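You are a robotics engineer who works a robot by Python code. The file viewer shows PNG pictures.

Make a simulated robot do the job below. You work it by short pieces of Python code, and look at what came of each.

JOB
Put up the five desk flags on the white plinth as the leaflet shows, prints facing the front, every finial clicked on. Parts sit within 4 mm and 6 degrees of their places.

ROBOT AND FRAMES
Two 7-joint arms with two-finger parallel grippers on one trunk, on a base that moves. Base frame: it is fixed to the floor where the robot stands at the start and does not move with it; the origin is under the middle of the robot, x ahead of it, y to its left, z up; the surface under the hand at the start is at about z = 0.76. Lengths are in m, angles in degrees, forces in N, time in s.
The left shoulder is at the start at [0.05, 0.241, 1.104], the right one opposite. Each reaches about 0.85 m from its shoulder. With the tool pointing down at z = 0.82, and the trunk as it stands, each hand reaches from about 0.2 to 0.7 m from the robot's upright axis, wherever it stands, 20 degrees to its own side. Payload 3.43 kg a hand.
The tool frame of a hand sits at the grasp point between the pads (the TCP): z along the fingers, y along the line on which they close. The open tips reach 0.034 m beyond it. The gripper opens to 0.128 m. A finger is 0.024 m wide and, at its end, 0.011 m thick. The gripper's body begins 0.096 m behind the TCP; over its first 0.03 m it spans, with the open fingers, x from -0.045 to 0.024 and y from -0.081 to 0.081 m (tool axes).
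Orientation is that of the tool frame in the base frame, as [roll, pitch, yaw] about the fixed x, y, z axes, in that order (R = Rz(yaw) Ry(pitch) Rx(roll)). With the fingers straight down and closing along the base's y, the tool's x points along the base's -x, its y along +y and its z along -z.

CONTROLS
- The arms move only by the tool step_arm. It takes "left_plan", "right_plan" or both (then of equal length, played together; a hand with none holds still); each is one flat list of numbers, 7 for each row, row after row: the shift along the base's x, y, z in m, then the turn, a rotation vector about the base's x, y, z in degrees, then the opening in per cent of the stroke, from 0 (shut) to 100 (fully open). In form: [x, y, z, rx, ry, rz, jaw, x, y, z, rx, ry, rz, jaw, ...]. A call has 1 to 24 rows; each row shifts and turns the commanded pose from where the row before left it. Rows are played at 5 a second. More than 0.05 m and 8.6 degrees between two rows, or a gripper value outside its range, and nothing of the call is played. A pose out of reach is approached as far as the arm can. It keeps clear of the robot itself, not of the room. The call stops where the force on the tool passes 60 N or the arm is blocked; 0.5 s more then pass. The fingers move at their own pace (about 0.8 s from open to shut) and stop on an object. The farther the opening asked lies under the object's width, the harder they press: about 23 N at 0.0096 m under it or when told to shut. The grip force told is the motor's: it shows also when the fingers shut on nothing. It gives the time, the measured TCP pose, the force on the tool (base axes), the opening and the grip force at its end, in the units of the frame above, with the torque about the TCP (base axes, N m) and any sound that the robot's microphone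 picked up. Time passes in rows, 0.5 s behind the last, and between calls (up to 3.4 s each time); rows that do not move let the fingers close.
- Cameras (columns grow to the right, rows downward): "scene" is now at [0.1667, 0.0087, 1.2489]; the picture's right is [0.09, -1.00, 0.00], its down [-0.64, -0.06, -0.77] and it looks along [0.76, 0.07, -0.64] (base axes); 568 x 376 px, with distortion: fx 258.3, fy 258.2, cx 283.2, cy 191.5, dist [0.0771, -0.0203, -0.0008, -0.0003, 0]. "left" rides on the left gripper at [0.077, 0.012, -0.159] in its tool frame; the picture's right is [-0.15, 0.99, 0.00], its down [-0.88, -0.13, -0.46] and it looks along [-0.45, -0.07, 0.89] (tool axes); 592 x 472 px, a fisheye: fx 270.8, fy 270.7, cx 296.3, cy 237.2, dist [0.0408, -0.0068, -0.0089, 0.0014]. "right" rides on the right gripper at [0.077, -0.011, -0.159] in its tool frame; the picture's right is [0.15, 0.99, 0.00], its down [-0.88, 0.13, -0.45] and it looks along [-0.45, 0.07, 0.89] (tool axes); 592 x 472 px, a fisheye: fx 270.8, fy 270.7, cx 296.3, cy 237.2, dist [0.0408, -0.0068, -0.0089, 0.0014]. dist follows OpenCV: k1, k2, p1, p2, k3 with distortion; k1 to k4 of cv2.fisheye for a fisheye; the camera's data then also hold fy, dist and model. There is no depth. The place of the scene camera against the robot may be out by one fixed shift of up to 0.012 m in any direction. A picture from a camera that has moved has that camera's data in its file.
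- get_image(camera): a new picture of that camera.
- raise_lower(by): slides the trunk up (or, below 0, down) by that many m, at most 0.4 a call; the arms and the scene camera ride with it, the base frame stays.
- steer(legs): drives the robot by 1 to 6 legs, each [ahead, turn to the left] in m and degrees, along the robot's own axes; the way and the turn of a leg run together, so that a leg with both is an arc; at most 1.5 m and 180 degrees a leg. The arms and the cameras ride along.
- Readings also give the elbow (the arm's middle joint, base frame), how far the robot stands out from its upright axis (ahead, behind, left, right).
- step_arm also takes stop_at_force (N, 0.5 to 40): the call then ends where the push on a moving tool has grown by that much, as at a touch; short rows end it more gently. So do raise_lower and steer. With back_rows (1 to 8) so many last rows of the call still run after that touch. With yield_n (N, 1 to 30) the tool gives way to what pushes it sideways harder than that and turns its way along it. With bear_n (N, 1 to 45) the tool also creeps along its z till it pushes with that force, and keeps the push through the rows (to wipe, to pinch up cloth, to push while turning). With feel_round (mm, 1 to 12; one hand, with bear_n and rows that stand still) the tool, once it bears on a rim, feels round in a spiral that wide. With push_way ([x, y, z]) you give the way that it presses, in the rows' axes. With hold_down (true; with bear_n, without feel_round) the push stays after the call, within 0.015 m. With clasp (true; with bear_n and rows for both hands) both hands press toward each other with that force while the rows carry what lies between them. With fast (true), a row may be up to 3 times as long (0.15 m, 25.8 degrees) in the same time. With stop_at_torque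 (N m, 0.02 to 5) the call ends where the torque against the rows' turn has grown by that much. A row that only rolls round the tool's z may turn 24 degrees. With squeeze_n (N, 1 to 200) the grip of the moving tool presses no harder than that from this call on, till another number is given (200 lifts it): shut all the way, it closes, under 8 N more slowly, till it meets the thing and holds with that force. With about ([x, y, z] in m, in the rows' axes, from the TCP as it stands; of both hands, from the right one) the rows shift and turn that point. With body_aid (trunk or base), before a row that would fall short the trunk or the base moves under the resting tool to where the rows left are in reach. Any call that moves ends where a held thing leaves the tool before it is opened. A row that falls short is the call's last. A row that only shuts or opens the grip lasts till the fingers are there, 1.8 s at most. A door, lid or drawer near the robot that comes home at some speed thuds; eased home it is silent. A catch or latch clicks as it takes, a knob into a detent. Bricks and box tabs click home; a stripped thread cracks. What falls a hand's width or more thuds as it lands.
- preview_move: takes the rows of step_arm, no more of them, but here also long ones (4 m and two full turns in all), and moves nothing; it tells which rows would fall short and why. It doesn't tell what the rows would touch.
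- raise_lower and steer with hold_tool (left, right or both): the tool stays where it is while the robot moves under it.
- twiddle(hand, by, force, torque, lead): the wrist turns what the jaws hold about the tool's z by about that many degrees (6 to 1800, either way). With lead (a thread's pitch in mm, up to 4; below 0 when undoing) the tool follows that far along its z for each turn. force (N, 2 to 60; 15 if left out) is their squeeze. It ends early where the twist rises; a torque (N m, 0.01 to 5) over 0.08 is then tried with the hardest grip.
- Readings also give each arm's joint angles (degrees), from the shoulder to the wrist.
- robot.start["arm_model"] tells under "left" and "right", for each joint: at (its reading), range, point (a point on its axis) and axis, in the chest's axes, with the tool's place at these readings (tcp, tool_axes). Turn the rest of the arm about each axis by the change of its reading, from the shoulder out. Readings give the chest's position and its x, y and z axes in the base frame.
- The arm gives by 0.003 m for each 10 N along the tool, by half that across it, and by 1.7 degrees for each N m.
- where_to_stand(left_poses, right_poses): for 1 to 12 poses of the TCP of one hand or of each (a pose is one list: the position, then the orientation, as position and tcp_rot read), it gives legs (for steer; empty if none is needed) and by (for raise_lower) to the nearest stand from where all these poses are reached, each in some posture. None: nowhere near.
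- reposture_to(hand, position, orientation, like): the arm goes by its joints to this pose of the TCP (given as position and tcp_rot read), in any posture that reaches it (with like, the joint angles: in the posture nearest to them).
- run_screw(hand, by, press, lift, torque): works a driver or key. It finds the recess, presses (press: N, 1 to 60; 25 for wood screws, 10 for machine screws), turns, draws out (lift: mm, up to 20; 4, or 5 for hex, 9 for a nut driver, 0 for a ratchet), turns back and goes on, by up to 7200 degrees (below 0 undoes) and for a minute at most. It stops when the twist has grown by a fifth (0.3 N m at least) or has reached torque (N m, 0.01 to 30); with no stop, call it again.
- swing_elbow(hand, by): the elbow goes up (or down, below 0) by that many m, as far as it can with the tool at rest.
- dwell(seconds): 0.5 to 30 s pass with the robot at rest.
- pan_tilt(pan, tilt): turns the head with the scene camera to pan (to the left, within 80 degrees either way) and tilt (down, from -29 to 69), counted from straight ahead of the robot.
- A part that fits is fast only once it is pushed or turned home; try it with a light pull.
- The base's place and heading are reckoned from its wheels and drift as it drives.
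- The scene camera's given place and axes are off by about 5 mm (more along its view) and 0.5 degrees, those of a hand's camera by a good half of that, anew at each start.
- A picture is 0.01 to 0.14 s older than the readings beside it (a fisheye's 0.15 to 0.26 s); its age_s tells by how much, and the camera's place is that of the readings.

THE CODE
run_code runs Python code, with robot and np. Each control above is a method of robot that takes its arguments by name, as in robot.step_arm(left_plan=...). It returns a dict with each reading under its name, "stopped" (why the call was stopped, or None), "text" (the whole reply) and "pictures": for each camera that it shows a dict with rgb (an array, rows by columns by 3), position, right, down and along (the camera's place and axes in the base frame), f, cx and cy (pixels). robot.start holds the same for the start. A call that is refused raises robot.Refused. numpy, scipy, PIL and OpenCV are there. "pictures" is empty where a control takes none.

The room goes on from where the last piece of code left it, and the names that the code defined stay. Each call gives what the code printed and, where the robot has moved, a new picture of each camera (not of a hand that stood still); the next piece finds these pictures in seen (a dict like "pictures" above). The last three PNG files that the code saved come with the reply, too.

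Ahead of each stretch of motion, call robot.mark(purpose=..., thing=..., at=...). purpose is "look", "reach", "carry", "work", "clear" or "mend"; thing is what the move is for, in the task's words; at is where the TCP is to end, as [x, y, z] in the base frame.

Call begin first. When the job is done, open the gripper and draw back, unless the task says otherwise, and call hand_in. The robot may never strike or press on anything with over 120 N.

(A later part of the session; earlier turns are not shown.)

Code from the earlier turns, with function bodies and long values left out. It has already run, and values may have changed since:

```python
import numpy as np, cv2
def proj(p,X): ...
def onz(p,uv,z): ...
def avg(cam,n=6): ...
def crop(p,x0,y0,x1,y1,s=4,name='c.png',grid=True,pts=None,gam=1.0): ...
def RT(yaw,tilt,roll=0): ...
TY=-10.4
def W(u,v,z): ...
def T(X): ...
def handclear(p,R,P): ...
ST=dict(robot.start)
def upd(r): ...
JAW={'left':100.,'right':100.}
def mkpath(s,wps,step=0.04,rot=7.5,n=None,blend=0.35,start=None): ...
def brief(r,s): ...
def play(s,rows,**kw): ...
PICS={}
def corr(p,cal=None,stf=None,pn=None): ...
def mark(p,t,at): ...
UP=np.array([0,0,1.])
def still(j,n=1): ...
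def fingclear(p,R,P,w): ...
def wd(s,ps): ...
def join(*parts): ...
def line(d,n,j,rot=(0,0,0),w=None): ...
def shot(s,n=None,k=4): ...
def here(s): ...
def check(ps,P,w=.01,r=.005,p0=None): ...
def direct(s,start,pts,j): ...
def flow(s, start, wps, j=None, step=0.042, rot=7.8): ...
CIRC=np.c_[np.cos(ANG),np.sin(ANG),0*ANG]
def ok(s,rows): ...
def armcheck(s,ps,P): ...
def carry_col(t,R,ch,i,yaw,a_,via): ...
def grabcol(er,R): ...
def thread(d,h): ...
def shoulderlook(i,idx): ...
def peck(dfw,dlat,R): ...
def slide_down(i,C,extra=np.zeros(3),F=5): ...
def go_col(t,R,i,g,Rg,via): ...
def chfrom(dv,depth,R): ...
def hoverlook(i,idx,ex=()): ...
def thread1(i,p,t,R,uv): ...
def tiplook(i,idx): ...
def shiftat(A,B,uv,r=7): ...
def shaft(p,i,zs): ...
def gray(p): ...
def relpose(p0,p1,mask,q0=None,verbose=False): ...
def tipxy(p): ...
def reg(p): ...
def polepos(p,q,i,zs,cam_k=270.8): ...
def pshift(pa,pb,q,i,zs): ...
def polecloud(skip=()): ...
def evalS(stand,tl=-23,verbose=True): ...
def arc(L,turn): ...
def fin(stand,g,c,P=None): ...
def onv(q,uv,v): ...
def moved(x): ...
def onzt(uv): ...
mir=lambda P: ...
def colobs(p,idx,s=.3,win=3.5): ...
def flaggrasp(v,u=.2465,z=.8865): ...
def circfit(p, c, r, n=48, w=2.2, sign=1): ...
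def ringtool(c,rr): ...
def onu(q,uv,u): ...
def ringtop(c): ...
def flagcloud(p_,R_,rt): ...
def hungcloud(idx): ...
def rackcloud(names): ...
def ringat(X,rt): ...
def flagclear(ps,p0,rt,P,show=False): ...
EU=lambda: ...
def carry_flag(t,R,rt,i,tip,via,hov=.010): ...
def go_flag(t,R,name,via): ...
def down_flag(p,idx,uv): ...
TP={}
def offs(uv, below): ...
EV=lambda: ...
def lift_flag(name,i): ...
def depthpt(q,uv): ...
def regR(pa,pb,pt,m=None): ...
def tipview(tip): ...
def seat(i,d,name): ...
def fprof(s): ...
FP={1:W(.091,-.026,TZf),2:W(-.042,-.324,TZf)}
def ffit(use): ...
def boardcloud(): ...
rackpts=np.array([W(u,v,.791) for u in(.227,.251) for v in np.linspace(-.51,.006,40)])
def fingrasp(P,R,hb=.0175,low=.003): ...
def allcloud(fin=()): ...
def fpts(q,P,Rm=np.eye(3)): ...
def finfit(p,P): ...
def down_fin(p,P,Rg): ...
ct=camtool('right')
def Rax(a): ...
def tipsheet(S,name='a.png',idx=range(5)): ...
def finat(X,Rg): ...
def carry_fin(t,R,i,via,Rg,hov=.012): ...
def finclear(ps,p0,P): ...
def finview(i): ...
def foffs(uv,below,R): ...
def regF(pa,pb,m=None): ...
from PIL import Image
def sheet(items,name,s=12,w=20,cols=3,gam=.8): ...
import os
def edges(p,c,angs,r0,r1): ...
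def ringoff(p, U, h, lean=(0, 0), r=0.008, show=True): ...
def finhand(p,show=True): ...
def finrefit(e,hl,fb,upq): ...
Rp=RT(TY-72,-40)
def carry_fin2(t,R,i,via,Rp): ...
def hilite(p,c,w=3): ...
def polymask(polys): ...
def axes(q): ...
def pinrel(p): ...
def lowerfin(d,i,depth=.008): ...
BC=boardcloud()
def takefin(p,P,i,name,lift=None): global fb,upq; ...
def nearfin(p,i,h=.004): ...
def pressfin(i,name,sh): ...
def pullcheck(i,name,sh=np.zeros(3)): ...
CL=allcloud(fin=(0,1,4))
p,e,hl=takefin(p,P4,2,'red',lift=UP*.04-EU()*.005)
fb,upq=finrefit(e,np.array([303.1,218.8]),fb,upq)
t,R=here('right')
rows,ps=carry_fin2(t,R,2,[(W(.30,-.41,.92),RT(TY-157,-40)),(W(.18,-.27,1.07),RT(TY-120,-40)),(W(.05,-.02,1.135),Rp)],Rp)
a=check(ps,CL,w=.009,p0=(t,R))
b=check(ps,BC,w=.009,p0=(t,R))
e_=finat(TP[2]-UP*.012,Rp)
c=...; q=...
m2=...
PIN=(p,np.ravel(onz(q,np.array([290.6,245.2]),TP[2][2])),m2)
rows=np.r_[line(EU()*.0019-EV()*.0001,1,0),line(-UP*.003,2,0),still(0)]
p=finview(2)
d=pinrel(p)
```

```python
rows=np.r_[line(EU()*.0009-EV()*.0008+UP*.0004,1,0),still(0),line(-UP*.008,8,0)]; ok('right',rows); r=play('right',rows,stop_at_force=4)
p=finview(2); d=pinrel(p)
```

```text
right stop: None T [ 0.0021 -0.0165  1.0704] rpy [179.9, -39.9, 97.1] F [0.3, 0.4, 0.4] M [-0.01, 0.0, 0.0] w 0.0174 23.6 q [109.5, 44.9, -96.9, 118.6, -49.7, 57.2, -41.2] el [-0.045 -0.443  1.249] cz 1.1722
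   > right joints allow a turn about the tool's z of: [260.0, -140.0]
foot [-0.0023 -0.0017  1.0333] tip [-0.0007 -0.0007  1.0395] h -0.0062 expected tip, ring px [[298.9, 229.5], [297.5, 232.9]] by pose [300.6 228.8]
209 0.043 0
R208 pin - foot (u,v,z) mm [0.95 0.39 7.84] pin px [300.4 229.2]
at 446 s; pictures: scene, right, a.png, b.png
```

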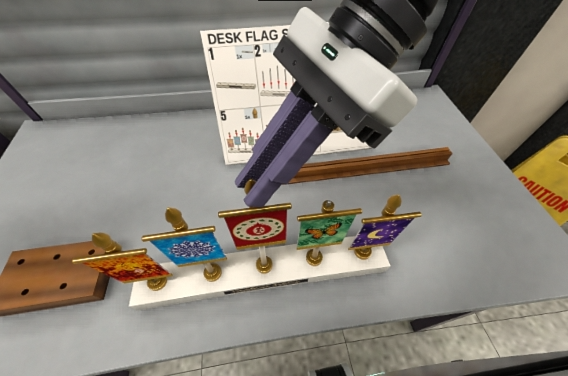

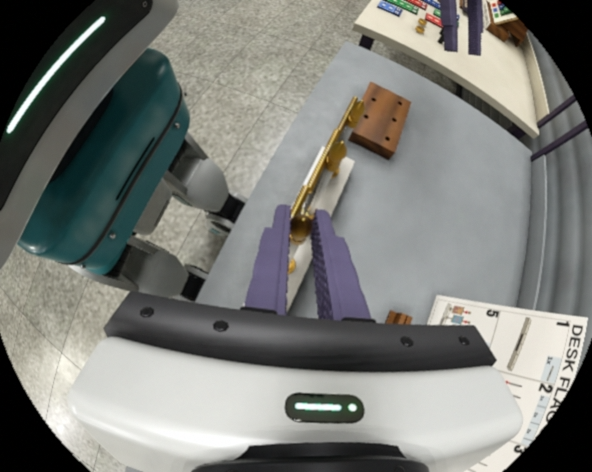

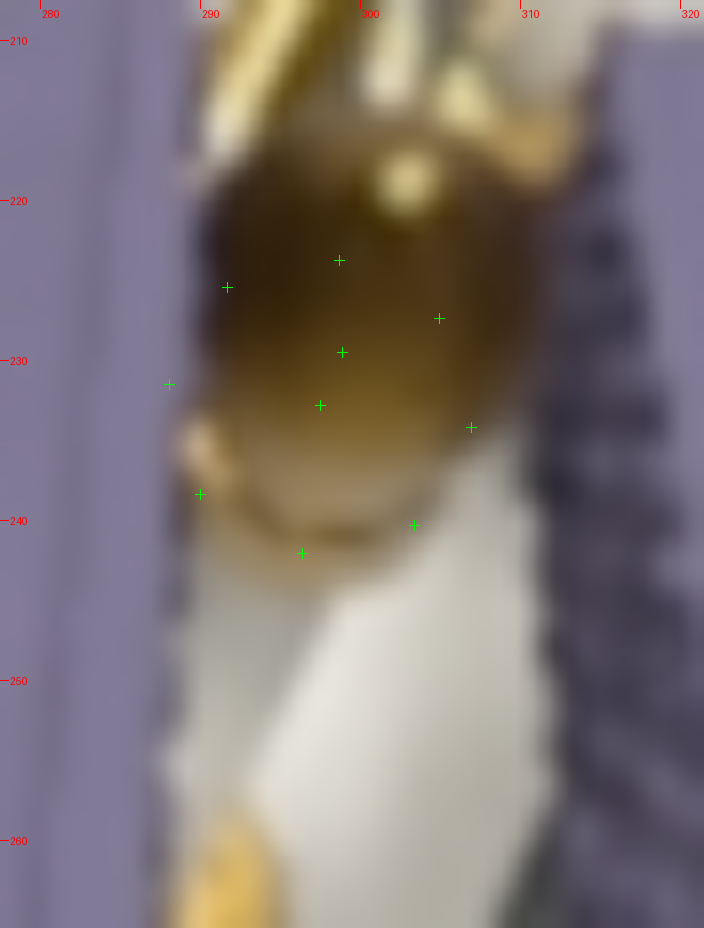

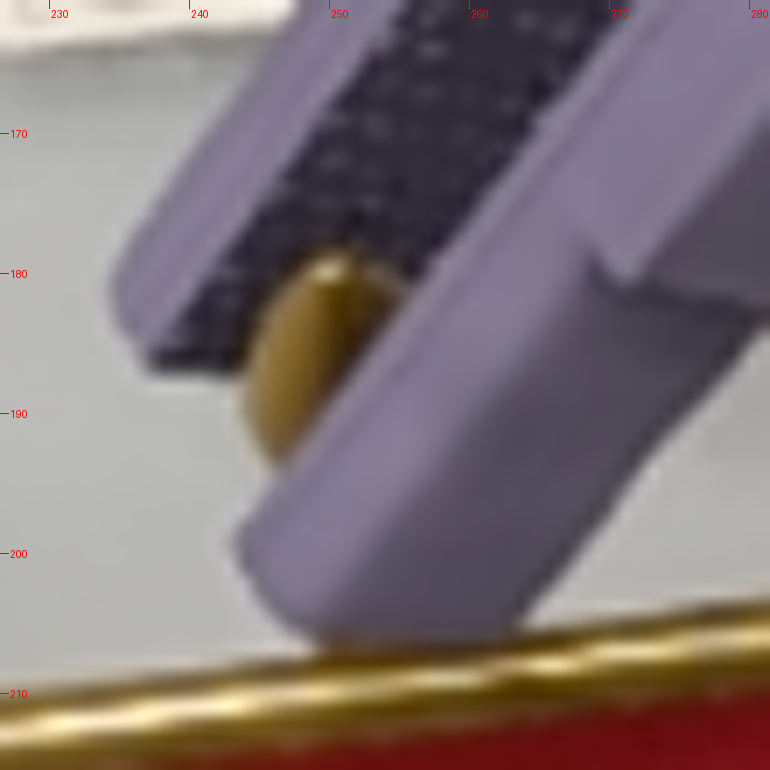

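```python
r=pressfin(2,'red',EU()*.0018+EV()*.0006)
if r.get('heard') and 'snap' in str(r.get('heard')): pullcheck(2,'red',EU()*.0003)
```

```text
right stop: None T [ 0.0063 -0.0164  1.0657] rpy [179.2, -40.7, 97.5] F [-0.2, -0.9, 16.9] M [0.23, 0.03, -0.02] w 0.0174 22.9 q [108.5, 45.3, -96.9, 118.3, -50.1, 56.6, -42.1] el [-0.048 -0.45   1.246] cz 1.1726
   > right joints allow a turn about the tool's z of: [260.0, -140.0]
   > heard: snap
snap
foot [ 0.0012 -0.0007  1.0302] tip [-0.0007 -0.0007  1.0395] h -0.0093 expected tip, ring px [[299.3, 228.5], [297.9, 232.0]] by pose [297.2 228.2]
208 0.049 0
R209 pin - foot (u,v,z) mm [-2.47 -0.06 10.13] pin px [296.6 226.9]
right stop: None T [ 0.0045 -0.0173  1.0705] rpy [179.8, -39.8, 97.2] F [1.0, -0.6, -1.4] M [-0.01, -0.1, -0.01] w 0.0174 23.1 q [109.4, 44.8, -96.4, 118.1, -49.8, 57.8, -41.1] el [-0.044 -0.447  1.252] cz 1.1716
   > right joints allow a turn about the tool's z of: [260.0, -140.0]
foot [ 0.0002 -0.0022  1.0341] tip [-0.0007 -0.0007  1.0395] h -0.0054 expected tip, ring px [[298.8, 229.8], [297.5, 233.1]] by pose [297.6 227.7]
208 0.044 0
R210 pin - foot (u,v,z) mm [-1.83  0.94  6.19] pin px [297.3 227.6]
right stop: stopped in row 5 (right hand): the force on the tool changed by as much as was asked; the commanded pose now lies on the row's line, as far along as the tool got T [ 0.0062 -0.0165  1.0664] rpy [179.8, -39.8, 97.1] F [-0.6, -0.3, -0.1] M [-0.03, -0.05, -0.01] w 0.0174 22.7 q [109.2, 44.7, -97.5, 118.2, -50.1, 56.8, -41.7] el [-0.045 -0.443  1.247] cz 1.1737
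   > right joints allow a turn about the tool's z of: [260.0, -140.0]
   > stopped in row 5 (right hand): the force on the tool changed by as much as was asked; the commanded pose now lies on the row's line, as far along as the tool got
foot [ 0.0013 -0.0014  1.0301] tip [-0.0007 -0.0007  1.0395] h -0.0094 expected tip, ring px [[299.3, 228.5], [297.9, 231.9]] by pose [297.2 227.3]
209 0.049 0
R211 pin - foot (u,v,z) mm [-2.29  0.4  10.12] pin px [297.  226.7]
at 450 s; pictures: scene, right, b.png, a.png
```

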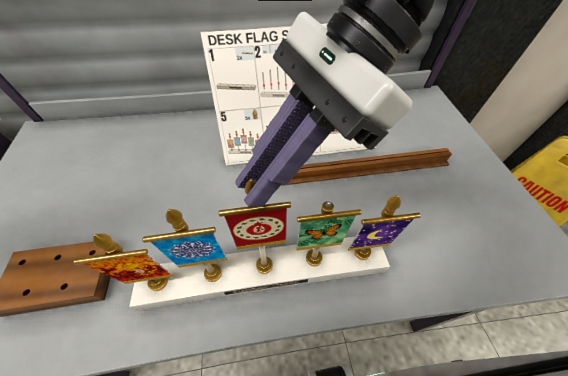

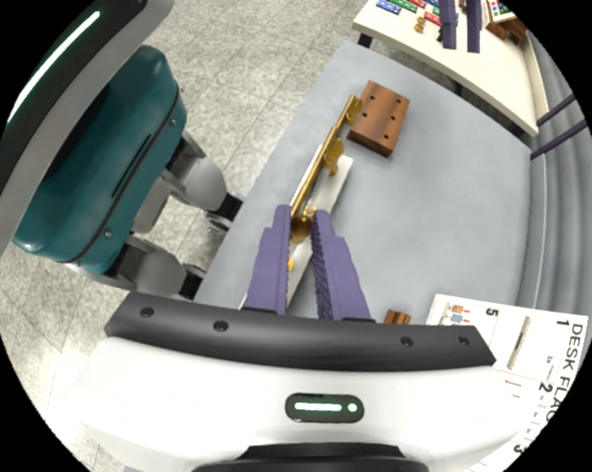

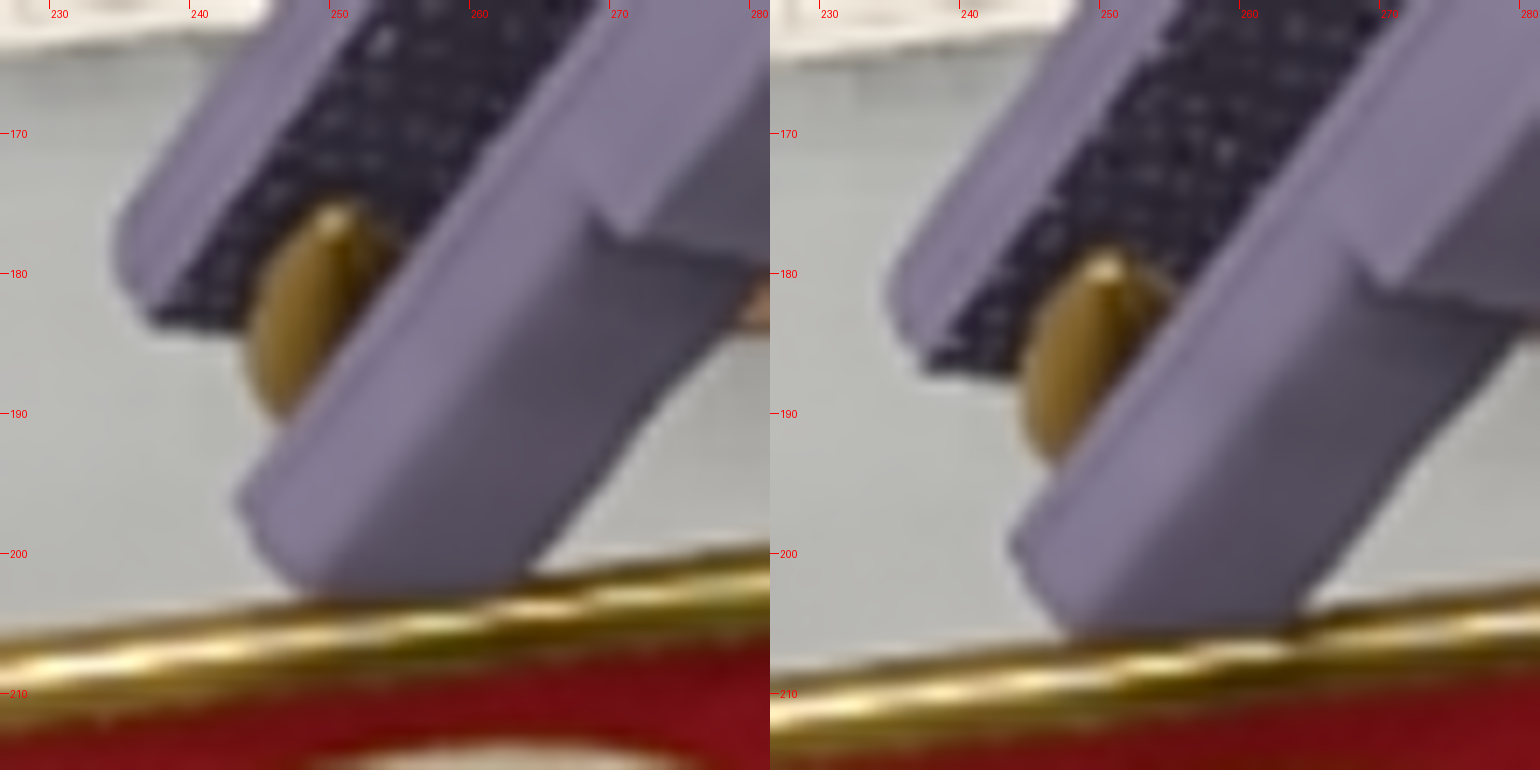

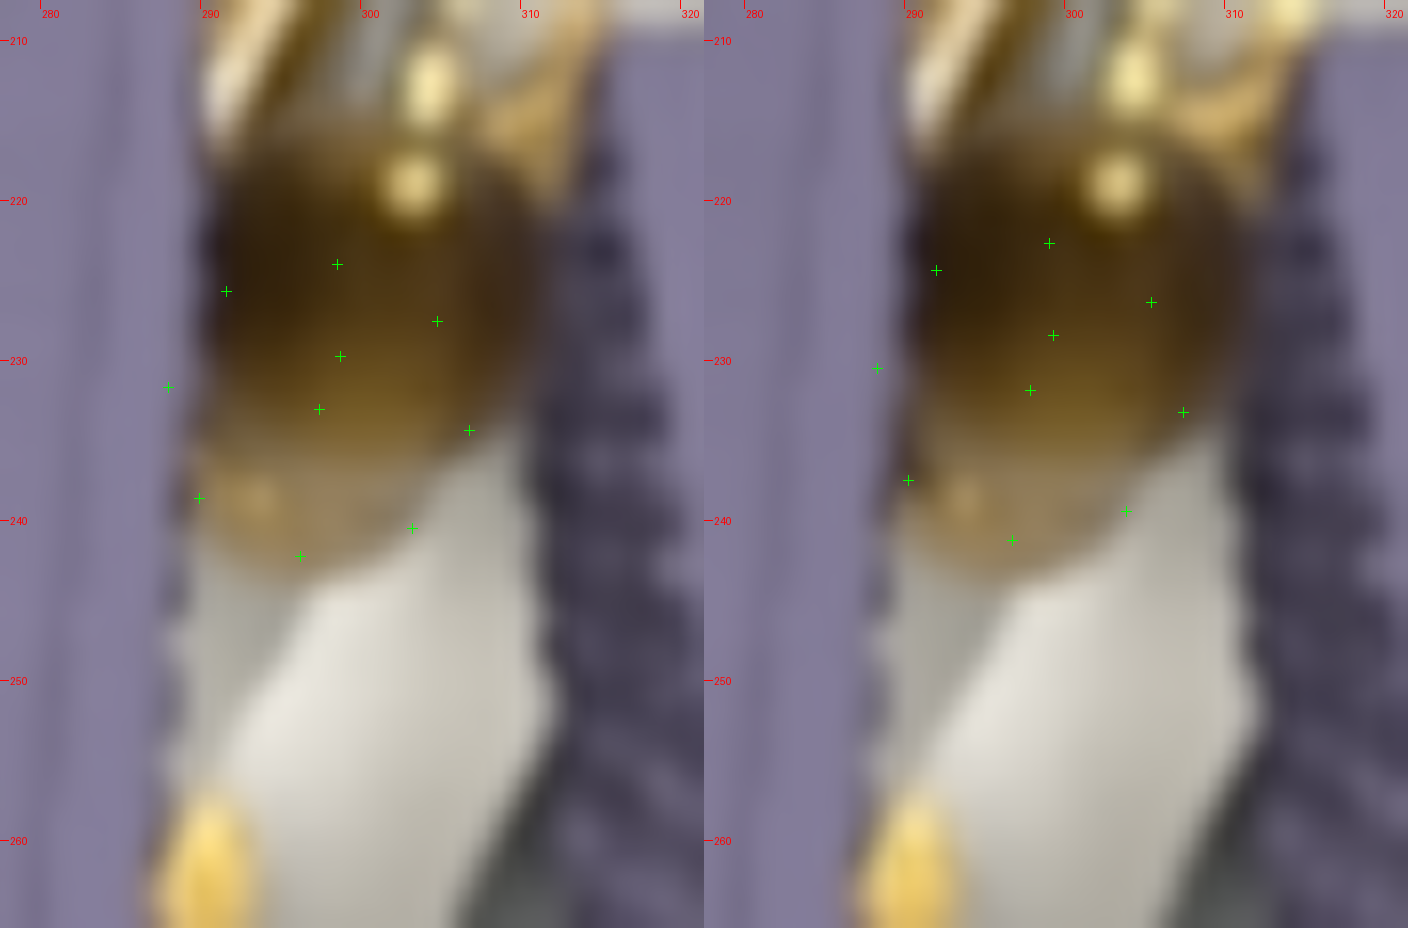

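```python
t,R=here('right'); P3=FP[3].copy(); CL=allcloud(fin=(0,1,2,4))
BC=np.r_[boardcloud(),[W(.49-(z-.763)*.14,v,z) for v in(-.343,-.32) for z in np.linspace(.765,1.03,20)]]
for yaw in(-150,-155,-160,-165):
  for tilt in(-40,-45,-50):
    Rg=RT(TY+yaw,tilt); g,zg=fingrasp(P3,Rg)
    hc=min(handclear(g+UP*z,Rg,BC) for z in(0,.04,.08,.12)); fc=min(fingclear(g+UP*z,Rg,BC,.021) for z in(0,.04,.08,.12))
    print(yaw,tilt,'hand %.3f finger %.3f rack %.3f'%(hc,fc,handclear(g,Rg,rackpts)),wd('right',[(g+UP*z,Rg) for z in(0,.04,.06,.08,.10)]))
```

```text
-150 -40 hand 0.026 finger 0.036 rack 0.072 [0.648 0.637 0.632 0.628 0.625]
-150 -45 hand 0.033 finger 0.037 rack 0.062 [0.643 0.631 0.626 0.621 0.617]
-150 -50 hand 0.039 finger 0.037 rack 0.052 [0.64  0.627 0.621 0.616 0.612]
-155 -40 hand 0.019 finger 0.036 rack 0.074 [0.637 0.626 0.621 0.617 0.614]
-155 -45 hand 0.025 finger 0.036 rack 0.063 [0.631 0.619 0.614 0.609 0.605]
-155 -50 hand 0.030 finger 0.037 rack 0.053 [0.627 0.614 0.608 0.603 0.598]
-160 -40 hand 0.013 finger 0.034 rack 0.076 [0.627 0.616 0.611 0.607 0.604]
-160 -45 hand 0.018 finger 0.034 rack 0.065 [0.62  0.608 0.603 0.598 0.594]
-160 -50 hand 0.023 finger 0.035 rack 0.054 [0.615 0.602 0.596 0.591 0.586]
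-165 -40 hand 0.006 finger 0.031 rack 0.079 [0.619 0.608 0.603 0.599 0.595]
-165 -45 hand 0.012 finger 0.032 rack 0.068 [0.611 0.598 0.593 0.588 0.584]
-165 -50 hand 0.017 finger 0.032 rack 0.057 [0.605 0.591 0.585 0.58  0.575]
at 450 s; pictures: none, as the robot has not moved
```

```python
Rg=RT(TY-157,-48); g,zg=fingrasp(P3,Rg); JAW['right']=32
rows,ps=mkpath('right',[(t+UP*.07,R,32,.015),(W(.11,-.13,1.13),RT(TY-95,-42)),(W(.25,-.41,1.04),RT(TY-148,-47)),(g+UP*.14,Rg)],start=(t,R),step=.046)
ex=[(g+UP*.09,Rg),(g+UP*.04,Rg),(g,Rg)]
a=check(ps[2:],CL,w=.021,p0=ps[1]); b=check(ps+ex,np.r_[BC,rackpts],w=.021,p0=(t,R)); c=armcheck('right',ps,np.r_[CL,BC]); print(wd('right',ps+[(g+UP*.1,Rg)])); ok('right',rows); print(rows[:3].round(3))
ok('right',np.r_[rows,line(-UP*.04,1,32)])
if min(a,b)>.015 and c>.04:
    mark('clear','finial on the red flag\'s pole',t+UP*.06)
    r=play('right',np.r_[still(32),rows[:2]])
    if not r['stopped']:
        mark('reach','fifth finial',g); r=play('right',rows[2:])
    p=shot('right',k=8); P3=finfit(p,P3)
    S=avg('scene',10); crop(S,60,160,430,330,3,'b.png'); SF=S
```

```text
hand clear 0.160 at 0.0, finger clear 0.030 at 0.0, rows 16
hand clear 0.020 at 20.8, finger clear 0.026 at 17.0, rows 21
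arm clear 0.189 at 17.8 end q [  85.   44. -100.   39.  -49.   38.  -45.] elbow [-0.032 -0.44   1.15 ]
[0.353 0.366 0.372 0.379 0.388 0.393 0.396 0.401 0.408 0.418 0.43  0.446 0.469 0.496 0.526 0.556 0.579 0.589 0.596]
[[ 0.     0.     0.022  0.     0.     0.    32.   ]
 [ 0.001 -0.001  0.04   0.018  0.    -0.196 32.   ]
 [ 0.022 -0.036  0.006  0.583  0.006 -6.348 32.   ]]
right stop: None T [ 0.0087 -0.016   1.1297] rpy [179.8, -39.8, 97.1] F [-1.4, -1.2, 0.0] M [-0.02, 0.01, 0.01] w 0.0415 0.1 q [113.8, 43.5, -91.8, 113.8, -44.2, 64.0, -39.5] el [-0.048 -0.439  1.27 ] cz 1.1737
   > right joints allow a turn about the tool's z of: [260.0, -150.0]
right stop: None T [ 0.4225 -0.4075  0.9342] rpy [-179.3, -48.1, 11.1] F [-0.4, 0.1, 0.8] M [-0.01, -0.02, 0.01] w 0.0415 0.1 q [83.6, 43.6, -97.7, 38.6, -51.1, 38.6, -44.3] el [-0.031 -0.441  1.146] cz 1.1772
   > right joints allow a turn about the tool's z of: [230.0, -130.0]
finial [ 0.4399 -0.4026  0.7607] 60 0.13 0.14
at 456 s; pictures: scene, right, a.png, b.png
```

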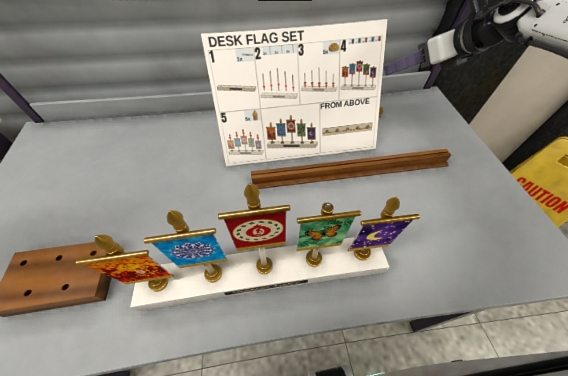

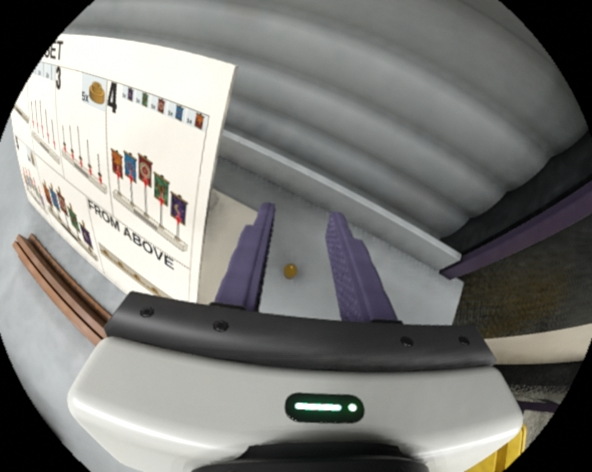

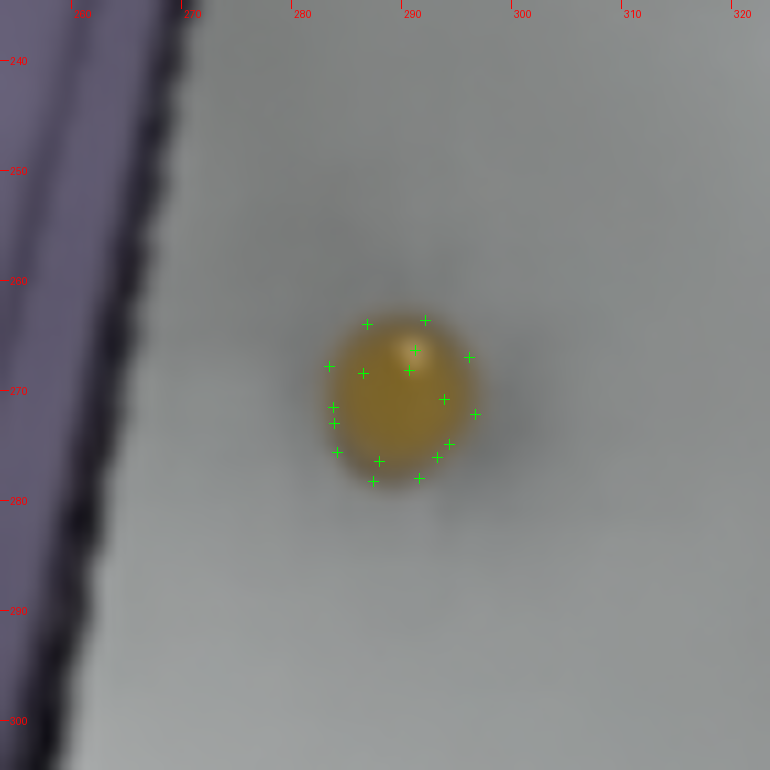

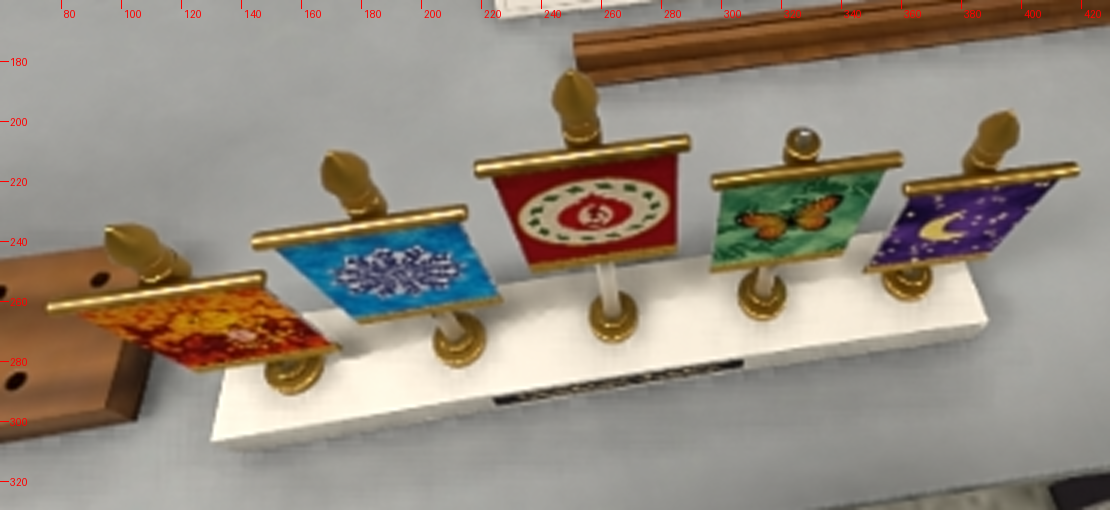

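```python
r=upd(robot.raise_lower(by=-0.10,stop_at_force=8)); brief(r,'right'); print(T(np.array(ST['left_position'])))
p=shot('right',k=8); P3=finfit(p,P3)
```

```text
right stop: None T [ 0.4241 -0.4072  0.8355] rpy [-179.4, -48.1, 11.2] F [0.7, 0.4, -1.0] M [0.01, -0.01, 0.0] w 0.0415 0.1 q [84.7, 43.6, -100.0, 38.7, -49.0, 38.2, -44.7] el [-0.031 -0.441  1.052] cz 1.0758
[0.1052 0.429  0.9396]
finial [ 0.4397 -0.403   0.7607] 36 0.16 0.18
at 462 s; pictures: scene, right, left, a.png
```

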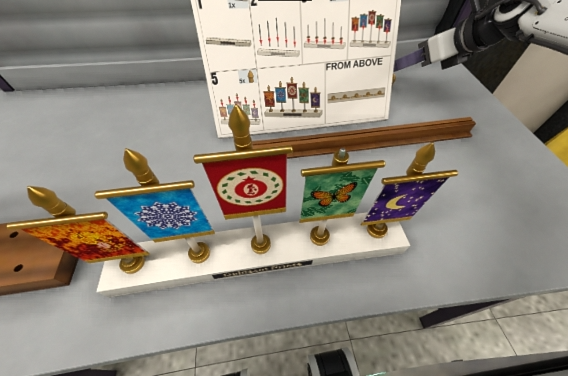

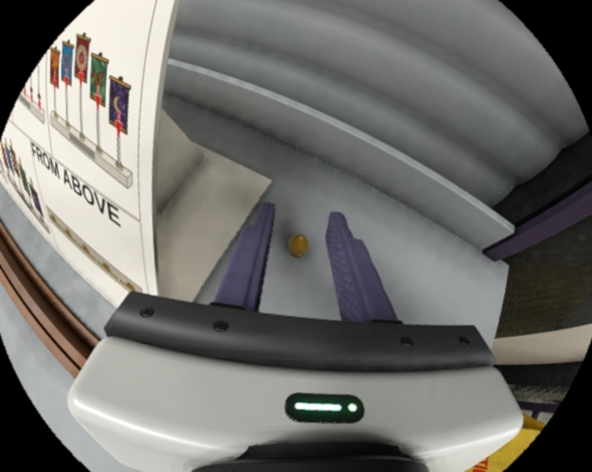

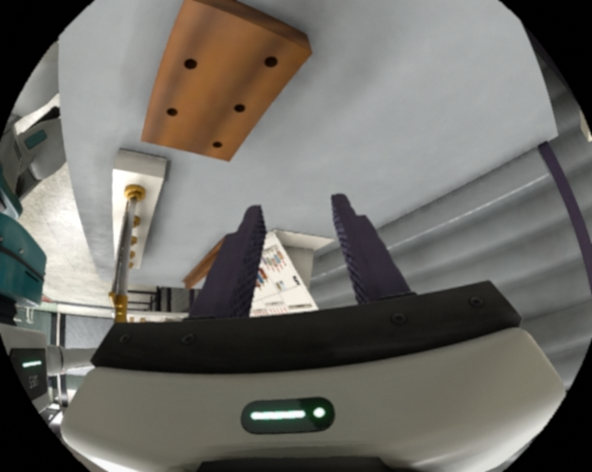

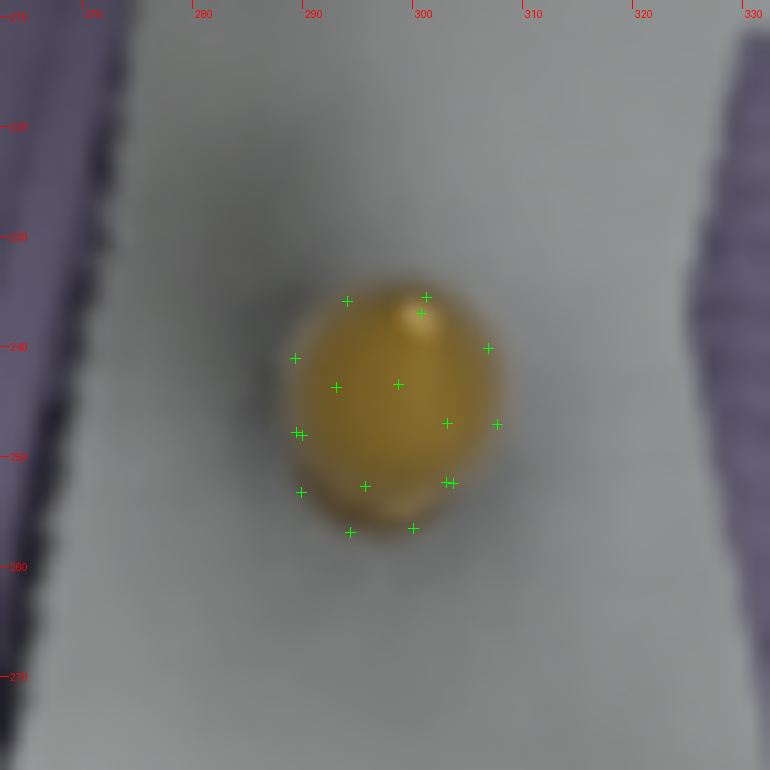

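```python
p,P3=down_fin(p,P3,Rg)
```

```text
[-0.0002 -0.0029 -0.04  ]
right stop: None T [ 0.4231 -0.4101  0.7938] rpy [-179.3, -48.1, 11.1] F [0.8, 0.0, 0.0] M [-0.01, 0.0, 0.03] w 0.0415 0.1 q [78.5, 40.7, -95.9, 32.6, -46.0, 37.4, -51.5] el [-0.027 -0.426  1.024] cz 1.0759
   > right joints allow a turn about the tool's z of: [240.0, -120.0]
finial [ 0.4381 -0.4018  0.7607] 15 0.17 1.16
bulb in tool [ 0.4  0.4 23.9] want z 0.02565744020491349
at 465 s; pictures: scene, right, a.png
```

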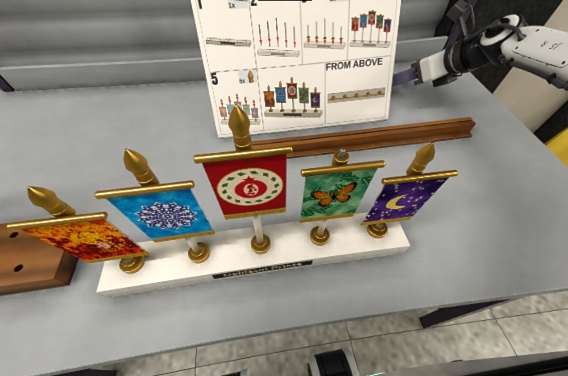

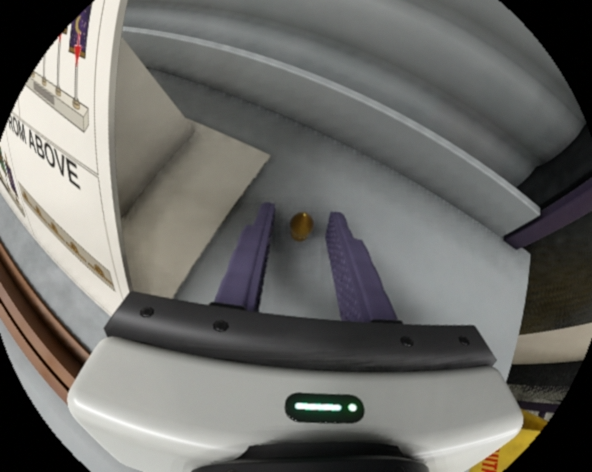

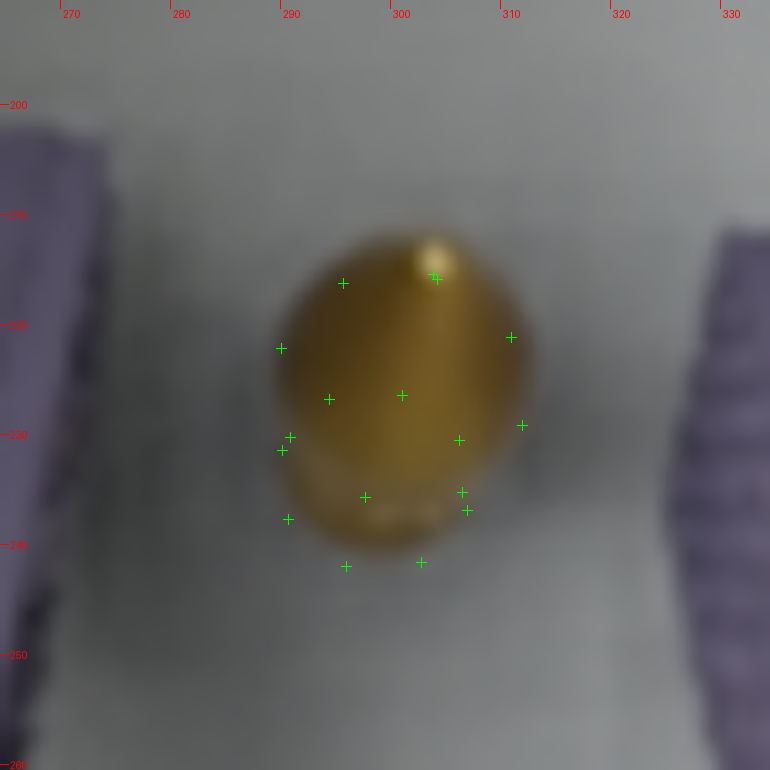

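```python
q=corr(p); X=np.ravel(onz(q,np.array([304.1,214.2]),.7607+.0354)); P3=X-UP*.0354; print(T(P3),(p['tR'].T@(P3+UP*.0175-p['tp'])*1000).round(1))
Rp=RT(TY-72,-48)
p,e,hl=takefin(p,P3,3,'green',lift=UP*.04-EU()*.012-EV()*.004)
```

```text
[ 0.4391 -0.4015  0.7607] [ 1.1  0.4 24.6]
right stop: None T [ 0.4122 -0.4142  0.8341] rpy [-180.0, -47.9, 11.5] F [0.2, -0.4, -0.4] M [-0.03, 0.0, 0.02] w 0.0177 22.9 q [85.1, 47.0, -100.5, 43.9, -51.2, 36.8, -42.6] el [-0.043 -0.456  1.052] cz 1.0759
   > right joints allow a turn about the tool's z of: [240.0, -130.0]
edge res [-0.39 -0.32 -0.38 -0.27 -0.02  0.25  0.3   0.31  0.46  0.53  0.55  0.41  0.46  0.14 -0.03 -0.23 -0.35 -0.67 -0.83 -0.43 -4.66 -4.65 -0.48 -0.54 -0.35 -0.47]
tip highlight [304.8  211.14] model [303.84 214.17]
at 466 s; pictures: scene, right, a.png
```

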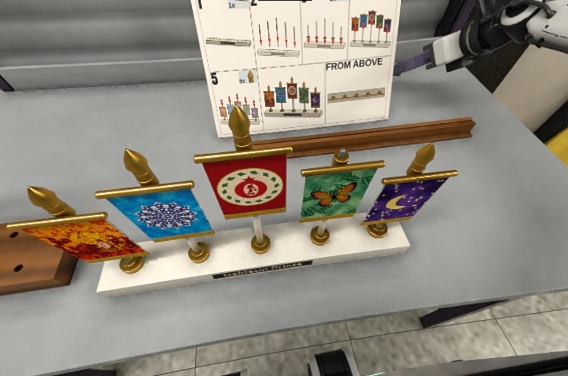

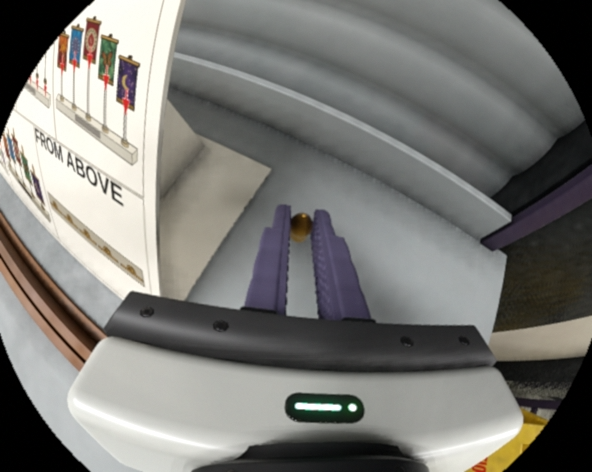

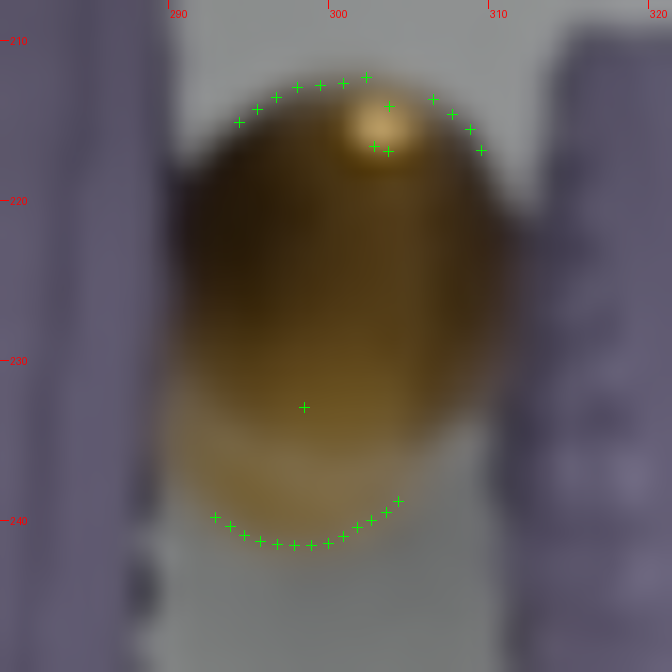

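```python
fb,upq=finrefit(np.delete(e,[20,21],0),np.array([303.4,215.0]),fb,upq); print(fb,Rp@upq)
t,R=here('right')
def carry_fin3(t,R,i,via,Rp):
    fw=Rp[:,2]*[1,1,0]; fw/=np.linalg.norm(fw); end=finat(TP[i]+UP*.02+fw*.005-Rp[:,1]*.0015,Rp)
    b=flow('right',(t,R),via+[(end+UP*.025,Rp)],0,step=.045)
    c=direct('right',b[1][-1],[(end+UP*.008,Rp),(end,Rp),(end,Rp)],0)
    return join(b,c)
rows,ps=carry_fin3(t,R,3,[(W(.33,-.43,.91),RT(TY-155,-48)),(W(.19,-.33,1.04),RT(TY-120,-48)),(W(.05,-.14,1.10),Rp)],Rp)
a=check(ps,CL,w=.009,p0=(t,R)); b=check(ps,BC,w=.009,p0=(t,R)); c=finclear(ps,(t,R),np.r_[CL,BC]); d=armcheck('right',ps,np.r_[CL,BC]); print(wd('right',ps)); ok('right',rows)
e_=finat(TP[3]-UP*.02,Rp); check([(e_,Rp)],CL,w=.021,p0=(e_+UP*.01,Rp)); ok('right',np.r_[rows,line(-UP*.04,1,0)]); armcheck('right',ps+[(e_,Rp)],CL)
if min(a,b)>.012 and d>.04 and c.min()>.006:
    r=play('right',rows)
    p=shot('right',k=12); q=corr(p); c=np.ravel(proj(q,TP[3])); print(p['name'],c)
    crop(p,276,208,322,266,16,'a.png',pts=[c],gam=.8)
```

```text
foot shift mm [ 0.04 -0.69  0.04] tilt deg 2.18 rms 1.04 foot px [297.69 232.82]
[-0.0119 -0.0004  0.0363] [ 0.0177 -0.0275  0.9995]
hand clear 0.089 at 16.8, finger clear 0.017 at 16.8, rows 18
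hand clear 0.059 at 0.0, finger clear 0.043 at 0.8, rows 18
finial clear [67, 60, 59, 62, 80, 111, 149, 186, 165, 135, 109, 95, 84, 56, 33, 17, 9, 9]
arm clear 0.164 at 0.0 end q [114.  63. -91. 116. -34.  73. -53.] elbow [-0.122 -0.512  1.139]
[0.552 0.526 0.505 0.491 0.479 0.47  0.461 0.454 0.447 0.44  0.434 0.429 0.426 0.409 0.37  0.362 0.359 0.359]
hand clear 0.054 at 0.8, finger clear -0.004 at 0.8, rows 1
arm clear 0.158 at 18.8 end q [110.  65. -94. 118. -37.  70. -57.] elbow [-0.126 -0.517  1.125]
right stop: None T [ 0.0014 -0.1167  1.0581] rpy [-180.0, -48.3, 96.5] F [-0.6, -0.2, -0.2] M [-0.01, 0.0, 0.0] w 0.0177 23.3 q [113.7, 63.7, -91.3, 115.3, -33.5, 73.2, -53.6] el [-0.12  -0.514  1.14 ] cz 1.0784
   > right joints allow a turn about the tool's z of: [250.0, -130.0]
R216 [297.0509 243.569 ]
at 470 s; pictures: scene, right, a.png
```

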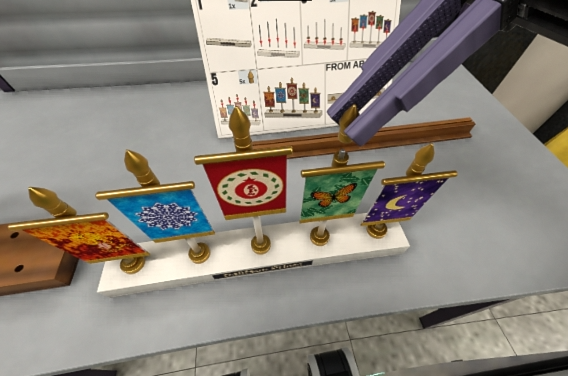

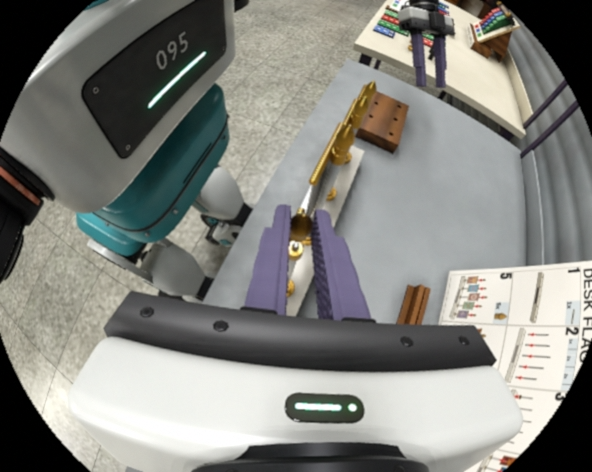

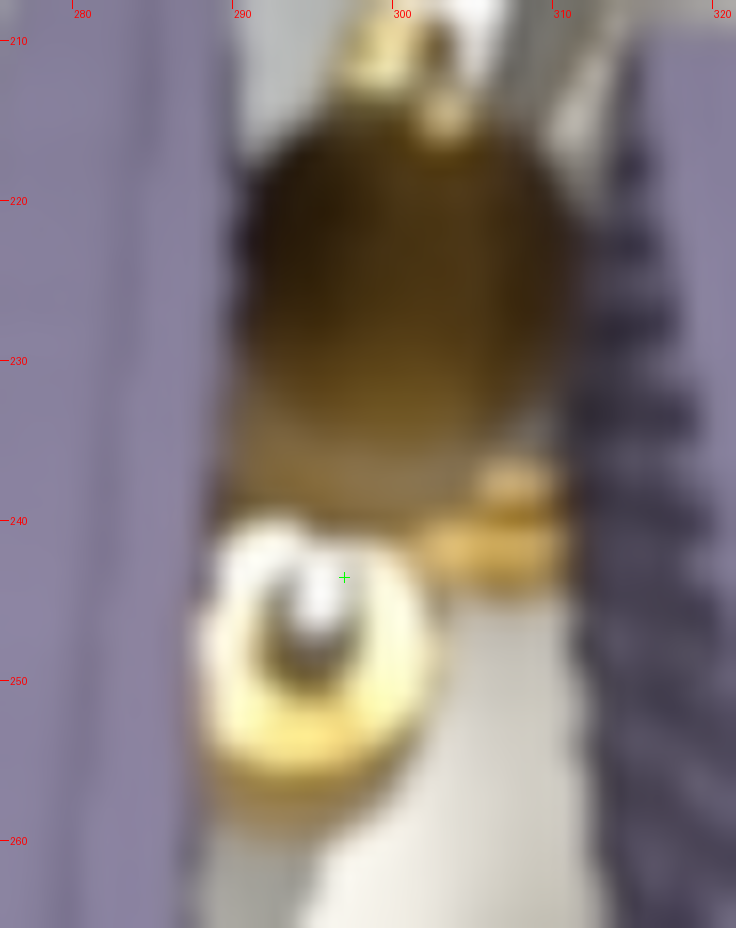

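```python
m3=polymask([[(255,8),(345,8),(345,55),(410,90),(450,100),(515,150),(510,255),(580,262),(560,400),(520,400),(485,318),(375,310),(358,230),(366,160),(382,85),(345,85),(305,170),(265,205),(245,170),(240,70)]])
PIN=(p,np.ravel(onz(q,np.array([295.4,245.0]),TP[3][2])),m3); print(T(PIN[1]))
def finview(i):
    p=shot('right',k=12); q=corr(p); t,R=here('right'); F=t+R@fb; h=F[2]-TP[i][2]
    e=proj(ct,[fb-upq*h,fb-upq*(h+.011)]); print('foot',T(F),'h',round(h,4),'expected tip, ring px',e.round(1).tolist())
    crop(p,278,208,322,266,16,'a.png',pts=np.r_[e,proj(ct,fb-upq*(h+.011)+CIRC[::4]@Rax(upq).T*.008)],gam=.8)
    S=avg('scene',10); crop(S,317,118,372,173,14,'b.png',gam=.8); return p
p,d=nearfin(p,3,h=.005)
```

```text
[-0.0037 -0.1015  1.0045]
R216 pin - foot (u,v,z) mm [  1.5   -3.   -20.43] pin px [295.4 245. ]
right stop: None T [ 0.0005 -0.1174  1.0411] rpy [179.9, -48.2, 96.5] F [-1.2, -0.2, -0.6] M [-0.02, 0.03, -0.01] w 0.0177 22.6 q [111.9, 64.8, -91.9, 116.8, -34.9, 71.9, -54.8] el [-0.125 -0.515  1.137] cz 1.0784
   > right joints allow a turn about the tool's z of: [250.0, -130.0]
foot [-0.0057 -0.0995  1.0087] h 0.0042 expected tip, ring px [[297.1, 234.5], [295.6, 238.7]]
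169 0.031 0
R217 pin - foot (u,v,z) mm [ 1.41 -1.04 -1.92] pin px [298.5 235.4]
R217 pin - foot (u,v) mm [2.03 9.48] [-2.6, -0.9, 0.0, -2.9, 1.3, 2.0, 2.7, 3.4, 4.0, -0.2, 0.1, -0.1, -0.1, 0.1, 0.2, 0.1, 0.0, -0.0]
at 471 s; pictures: scene, right, a.png, b.png
```

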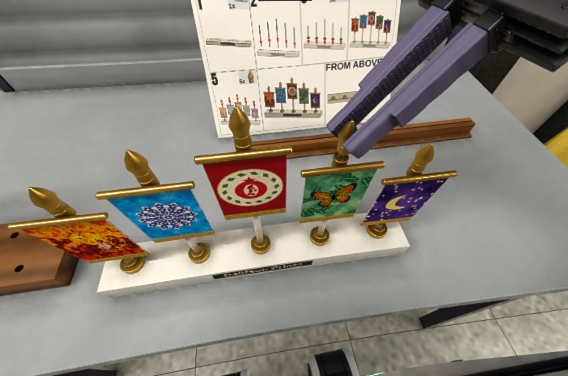

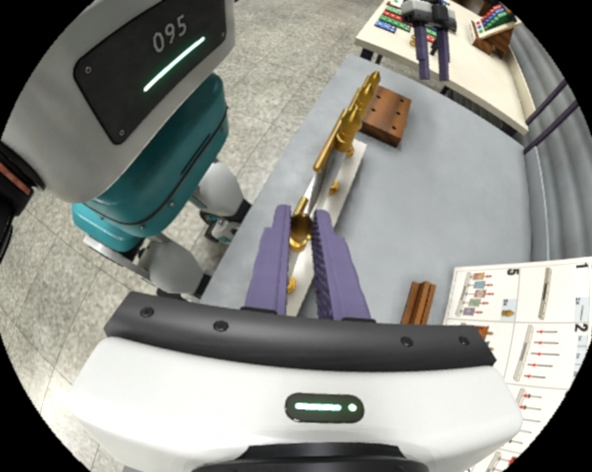

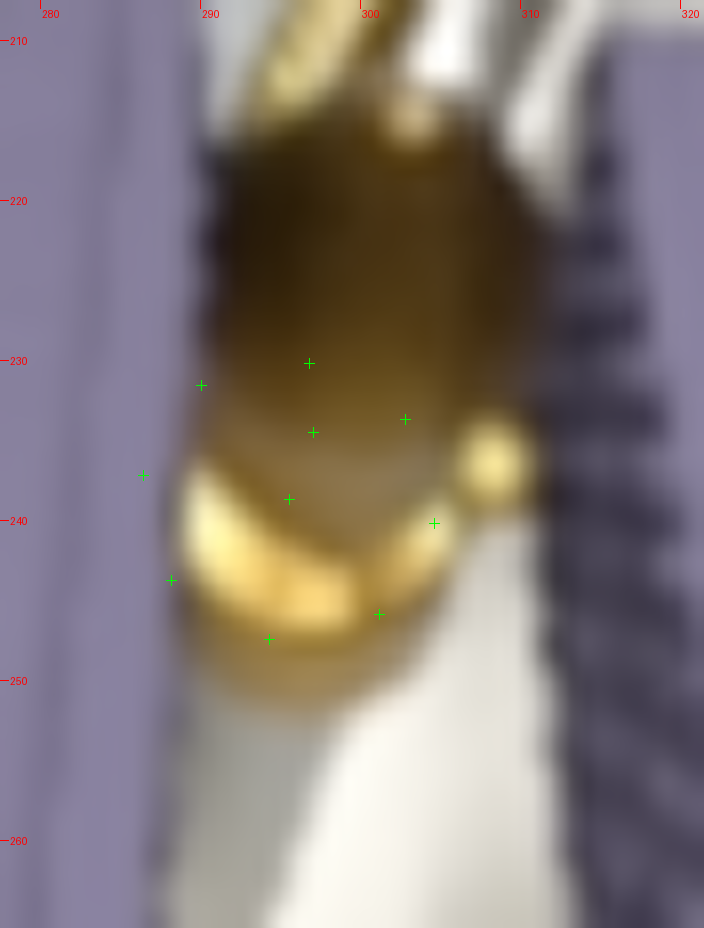

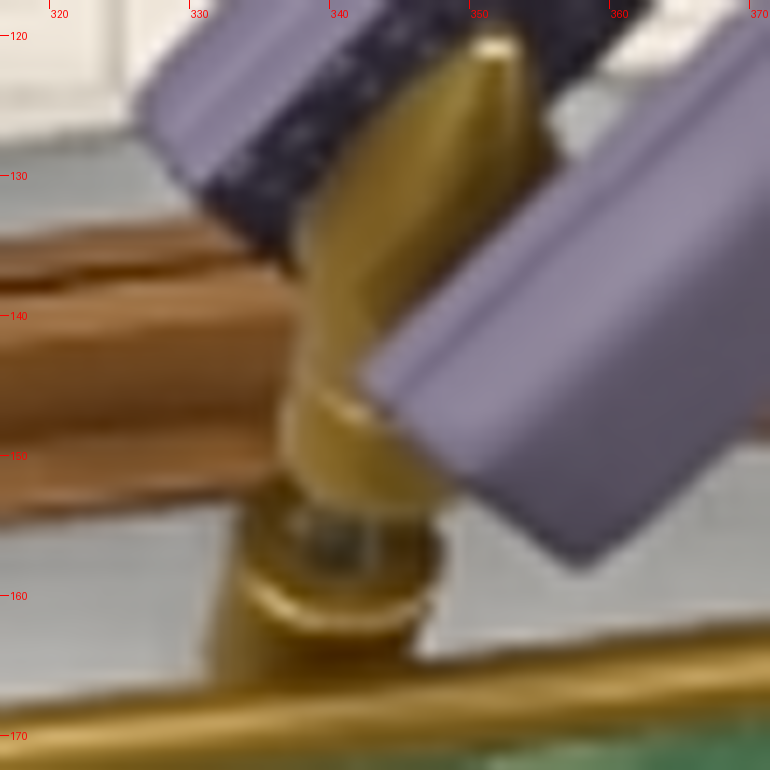

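```python
S=avg('scene',12); qs=dict(corr(PICS['S165'])); dz=S['position']-PICS['S165']['position']; print(dz); qs['position']=qs['position']+dz
X=TP[3]; ringc=np.ravel(proj(qs,X-UP*.011)); print('ring top centre',ringc,'front',proj(qs,X-UP*.011+CIRC*.008)[:,1].max())
off=np.array([340.4,157.0])-ringc; print(off)
ims=[]
for h,dv in((.0019,.00104),(.0042,.0002)):
    F=X-EU()*.0014+EV()*dv+UP*h; ax=Rp@upq
    pts=np.r_[proj(qs,X-UP*.011+CIRC[::2]*.008),proj(qs,F+CIRC[::2]*.0072),proj(qs,[F+ax*.0354])]+off
    crop(S,322,116,367,171,14,'tmp.png',pts=pts,gam=.8); ims.append(Image.open('tmp.png').copy())
im=Image.new('RGB',(1260,770)); im.paste(ims[0],(0,0)); im.paste(ims[1],(630,0)); im.save('a.png'); os.remove('tmp.png')
```

```text
[-0.0002  0.0001 -0.0989]
ring top centre [341.3234 157.9639] front 163.71406865165022
[-0.9234 -0.9639]
at 471 s; pictures: a.png
```

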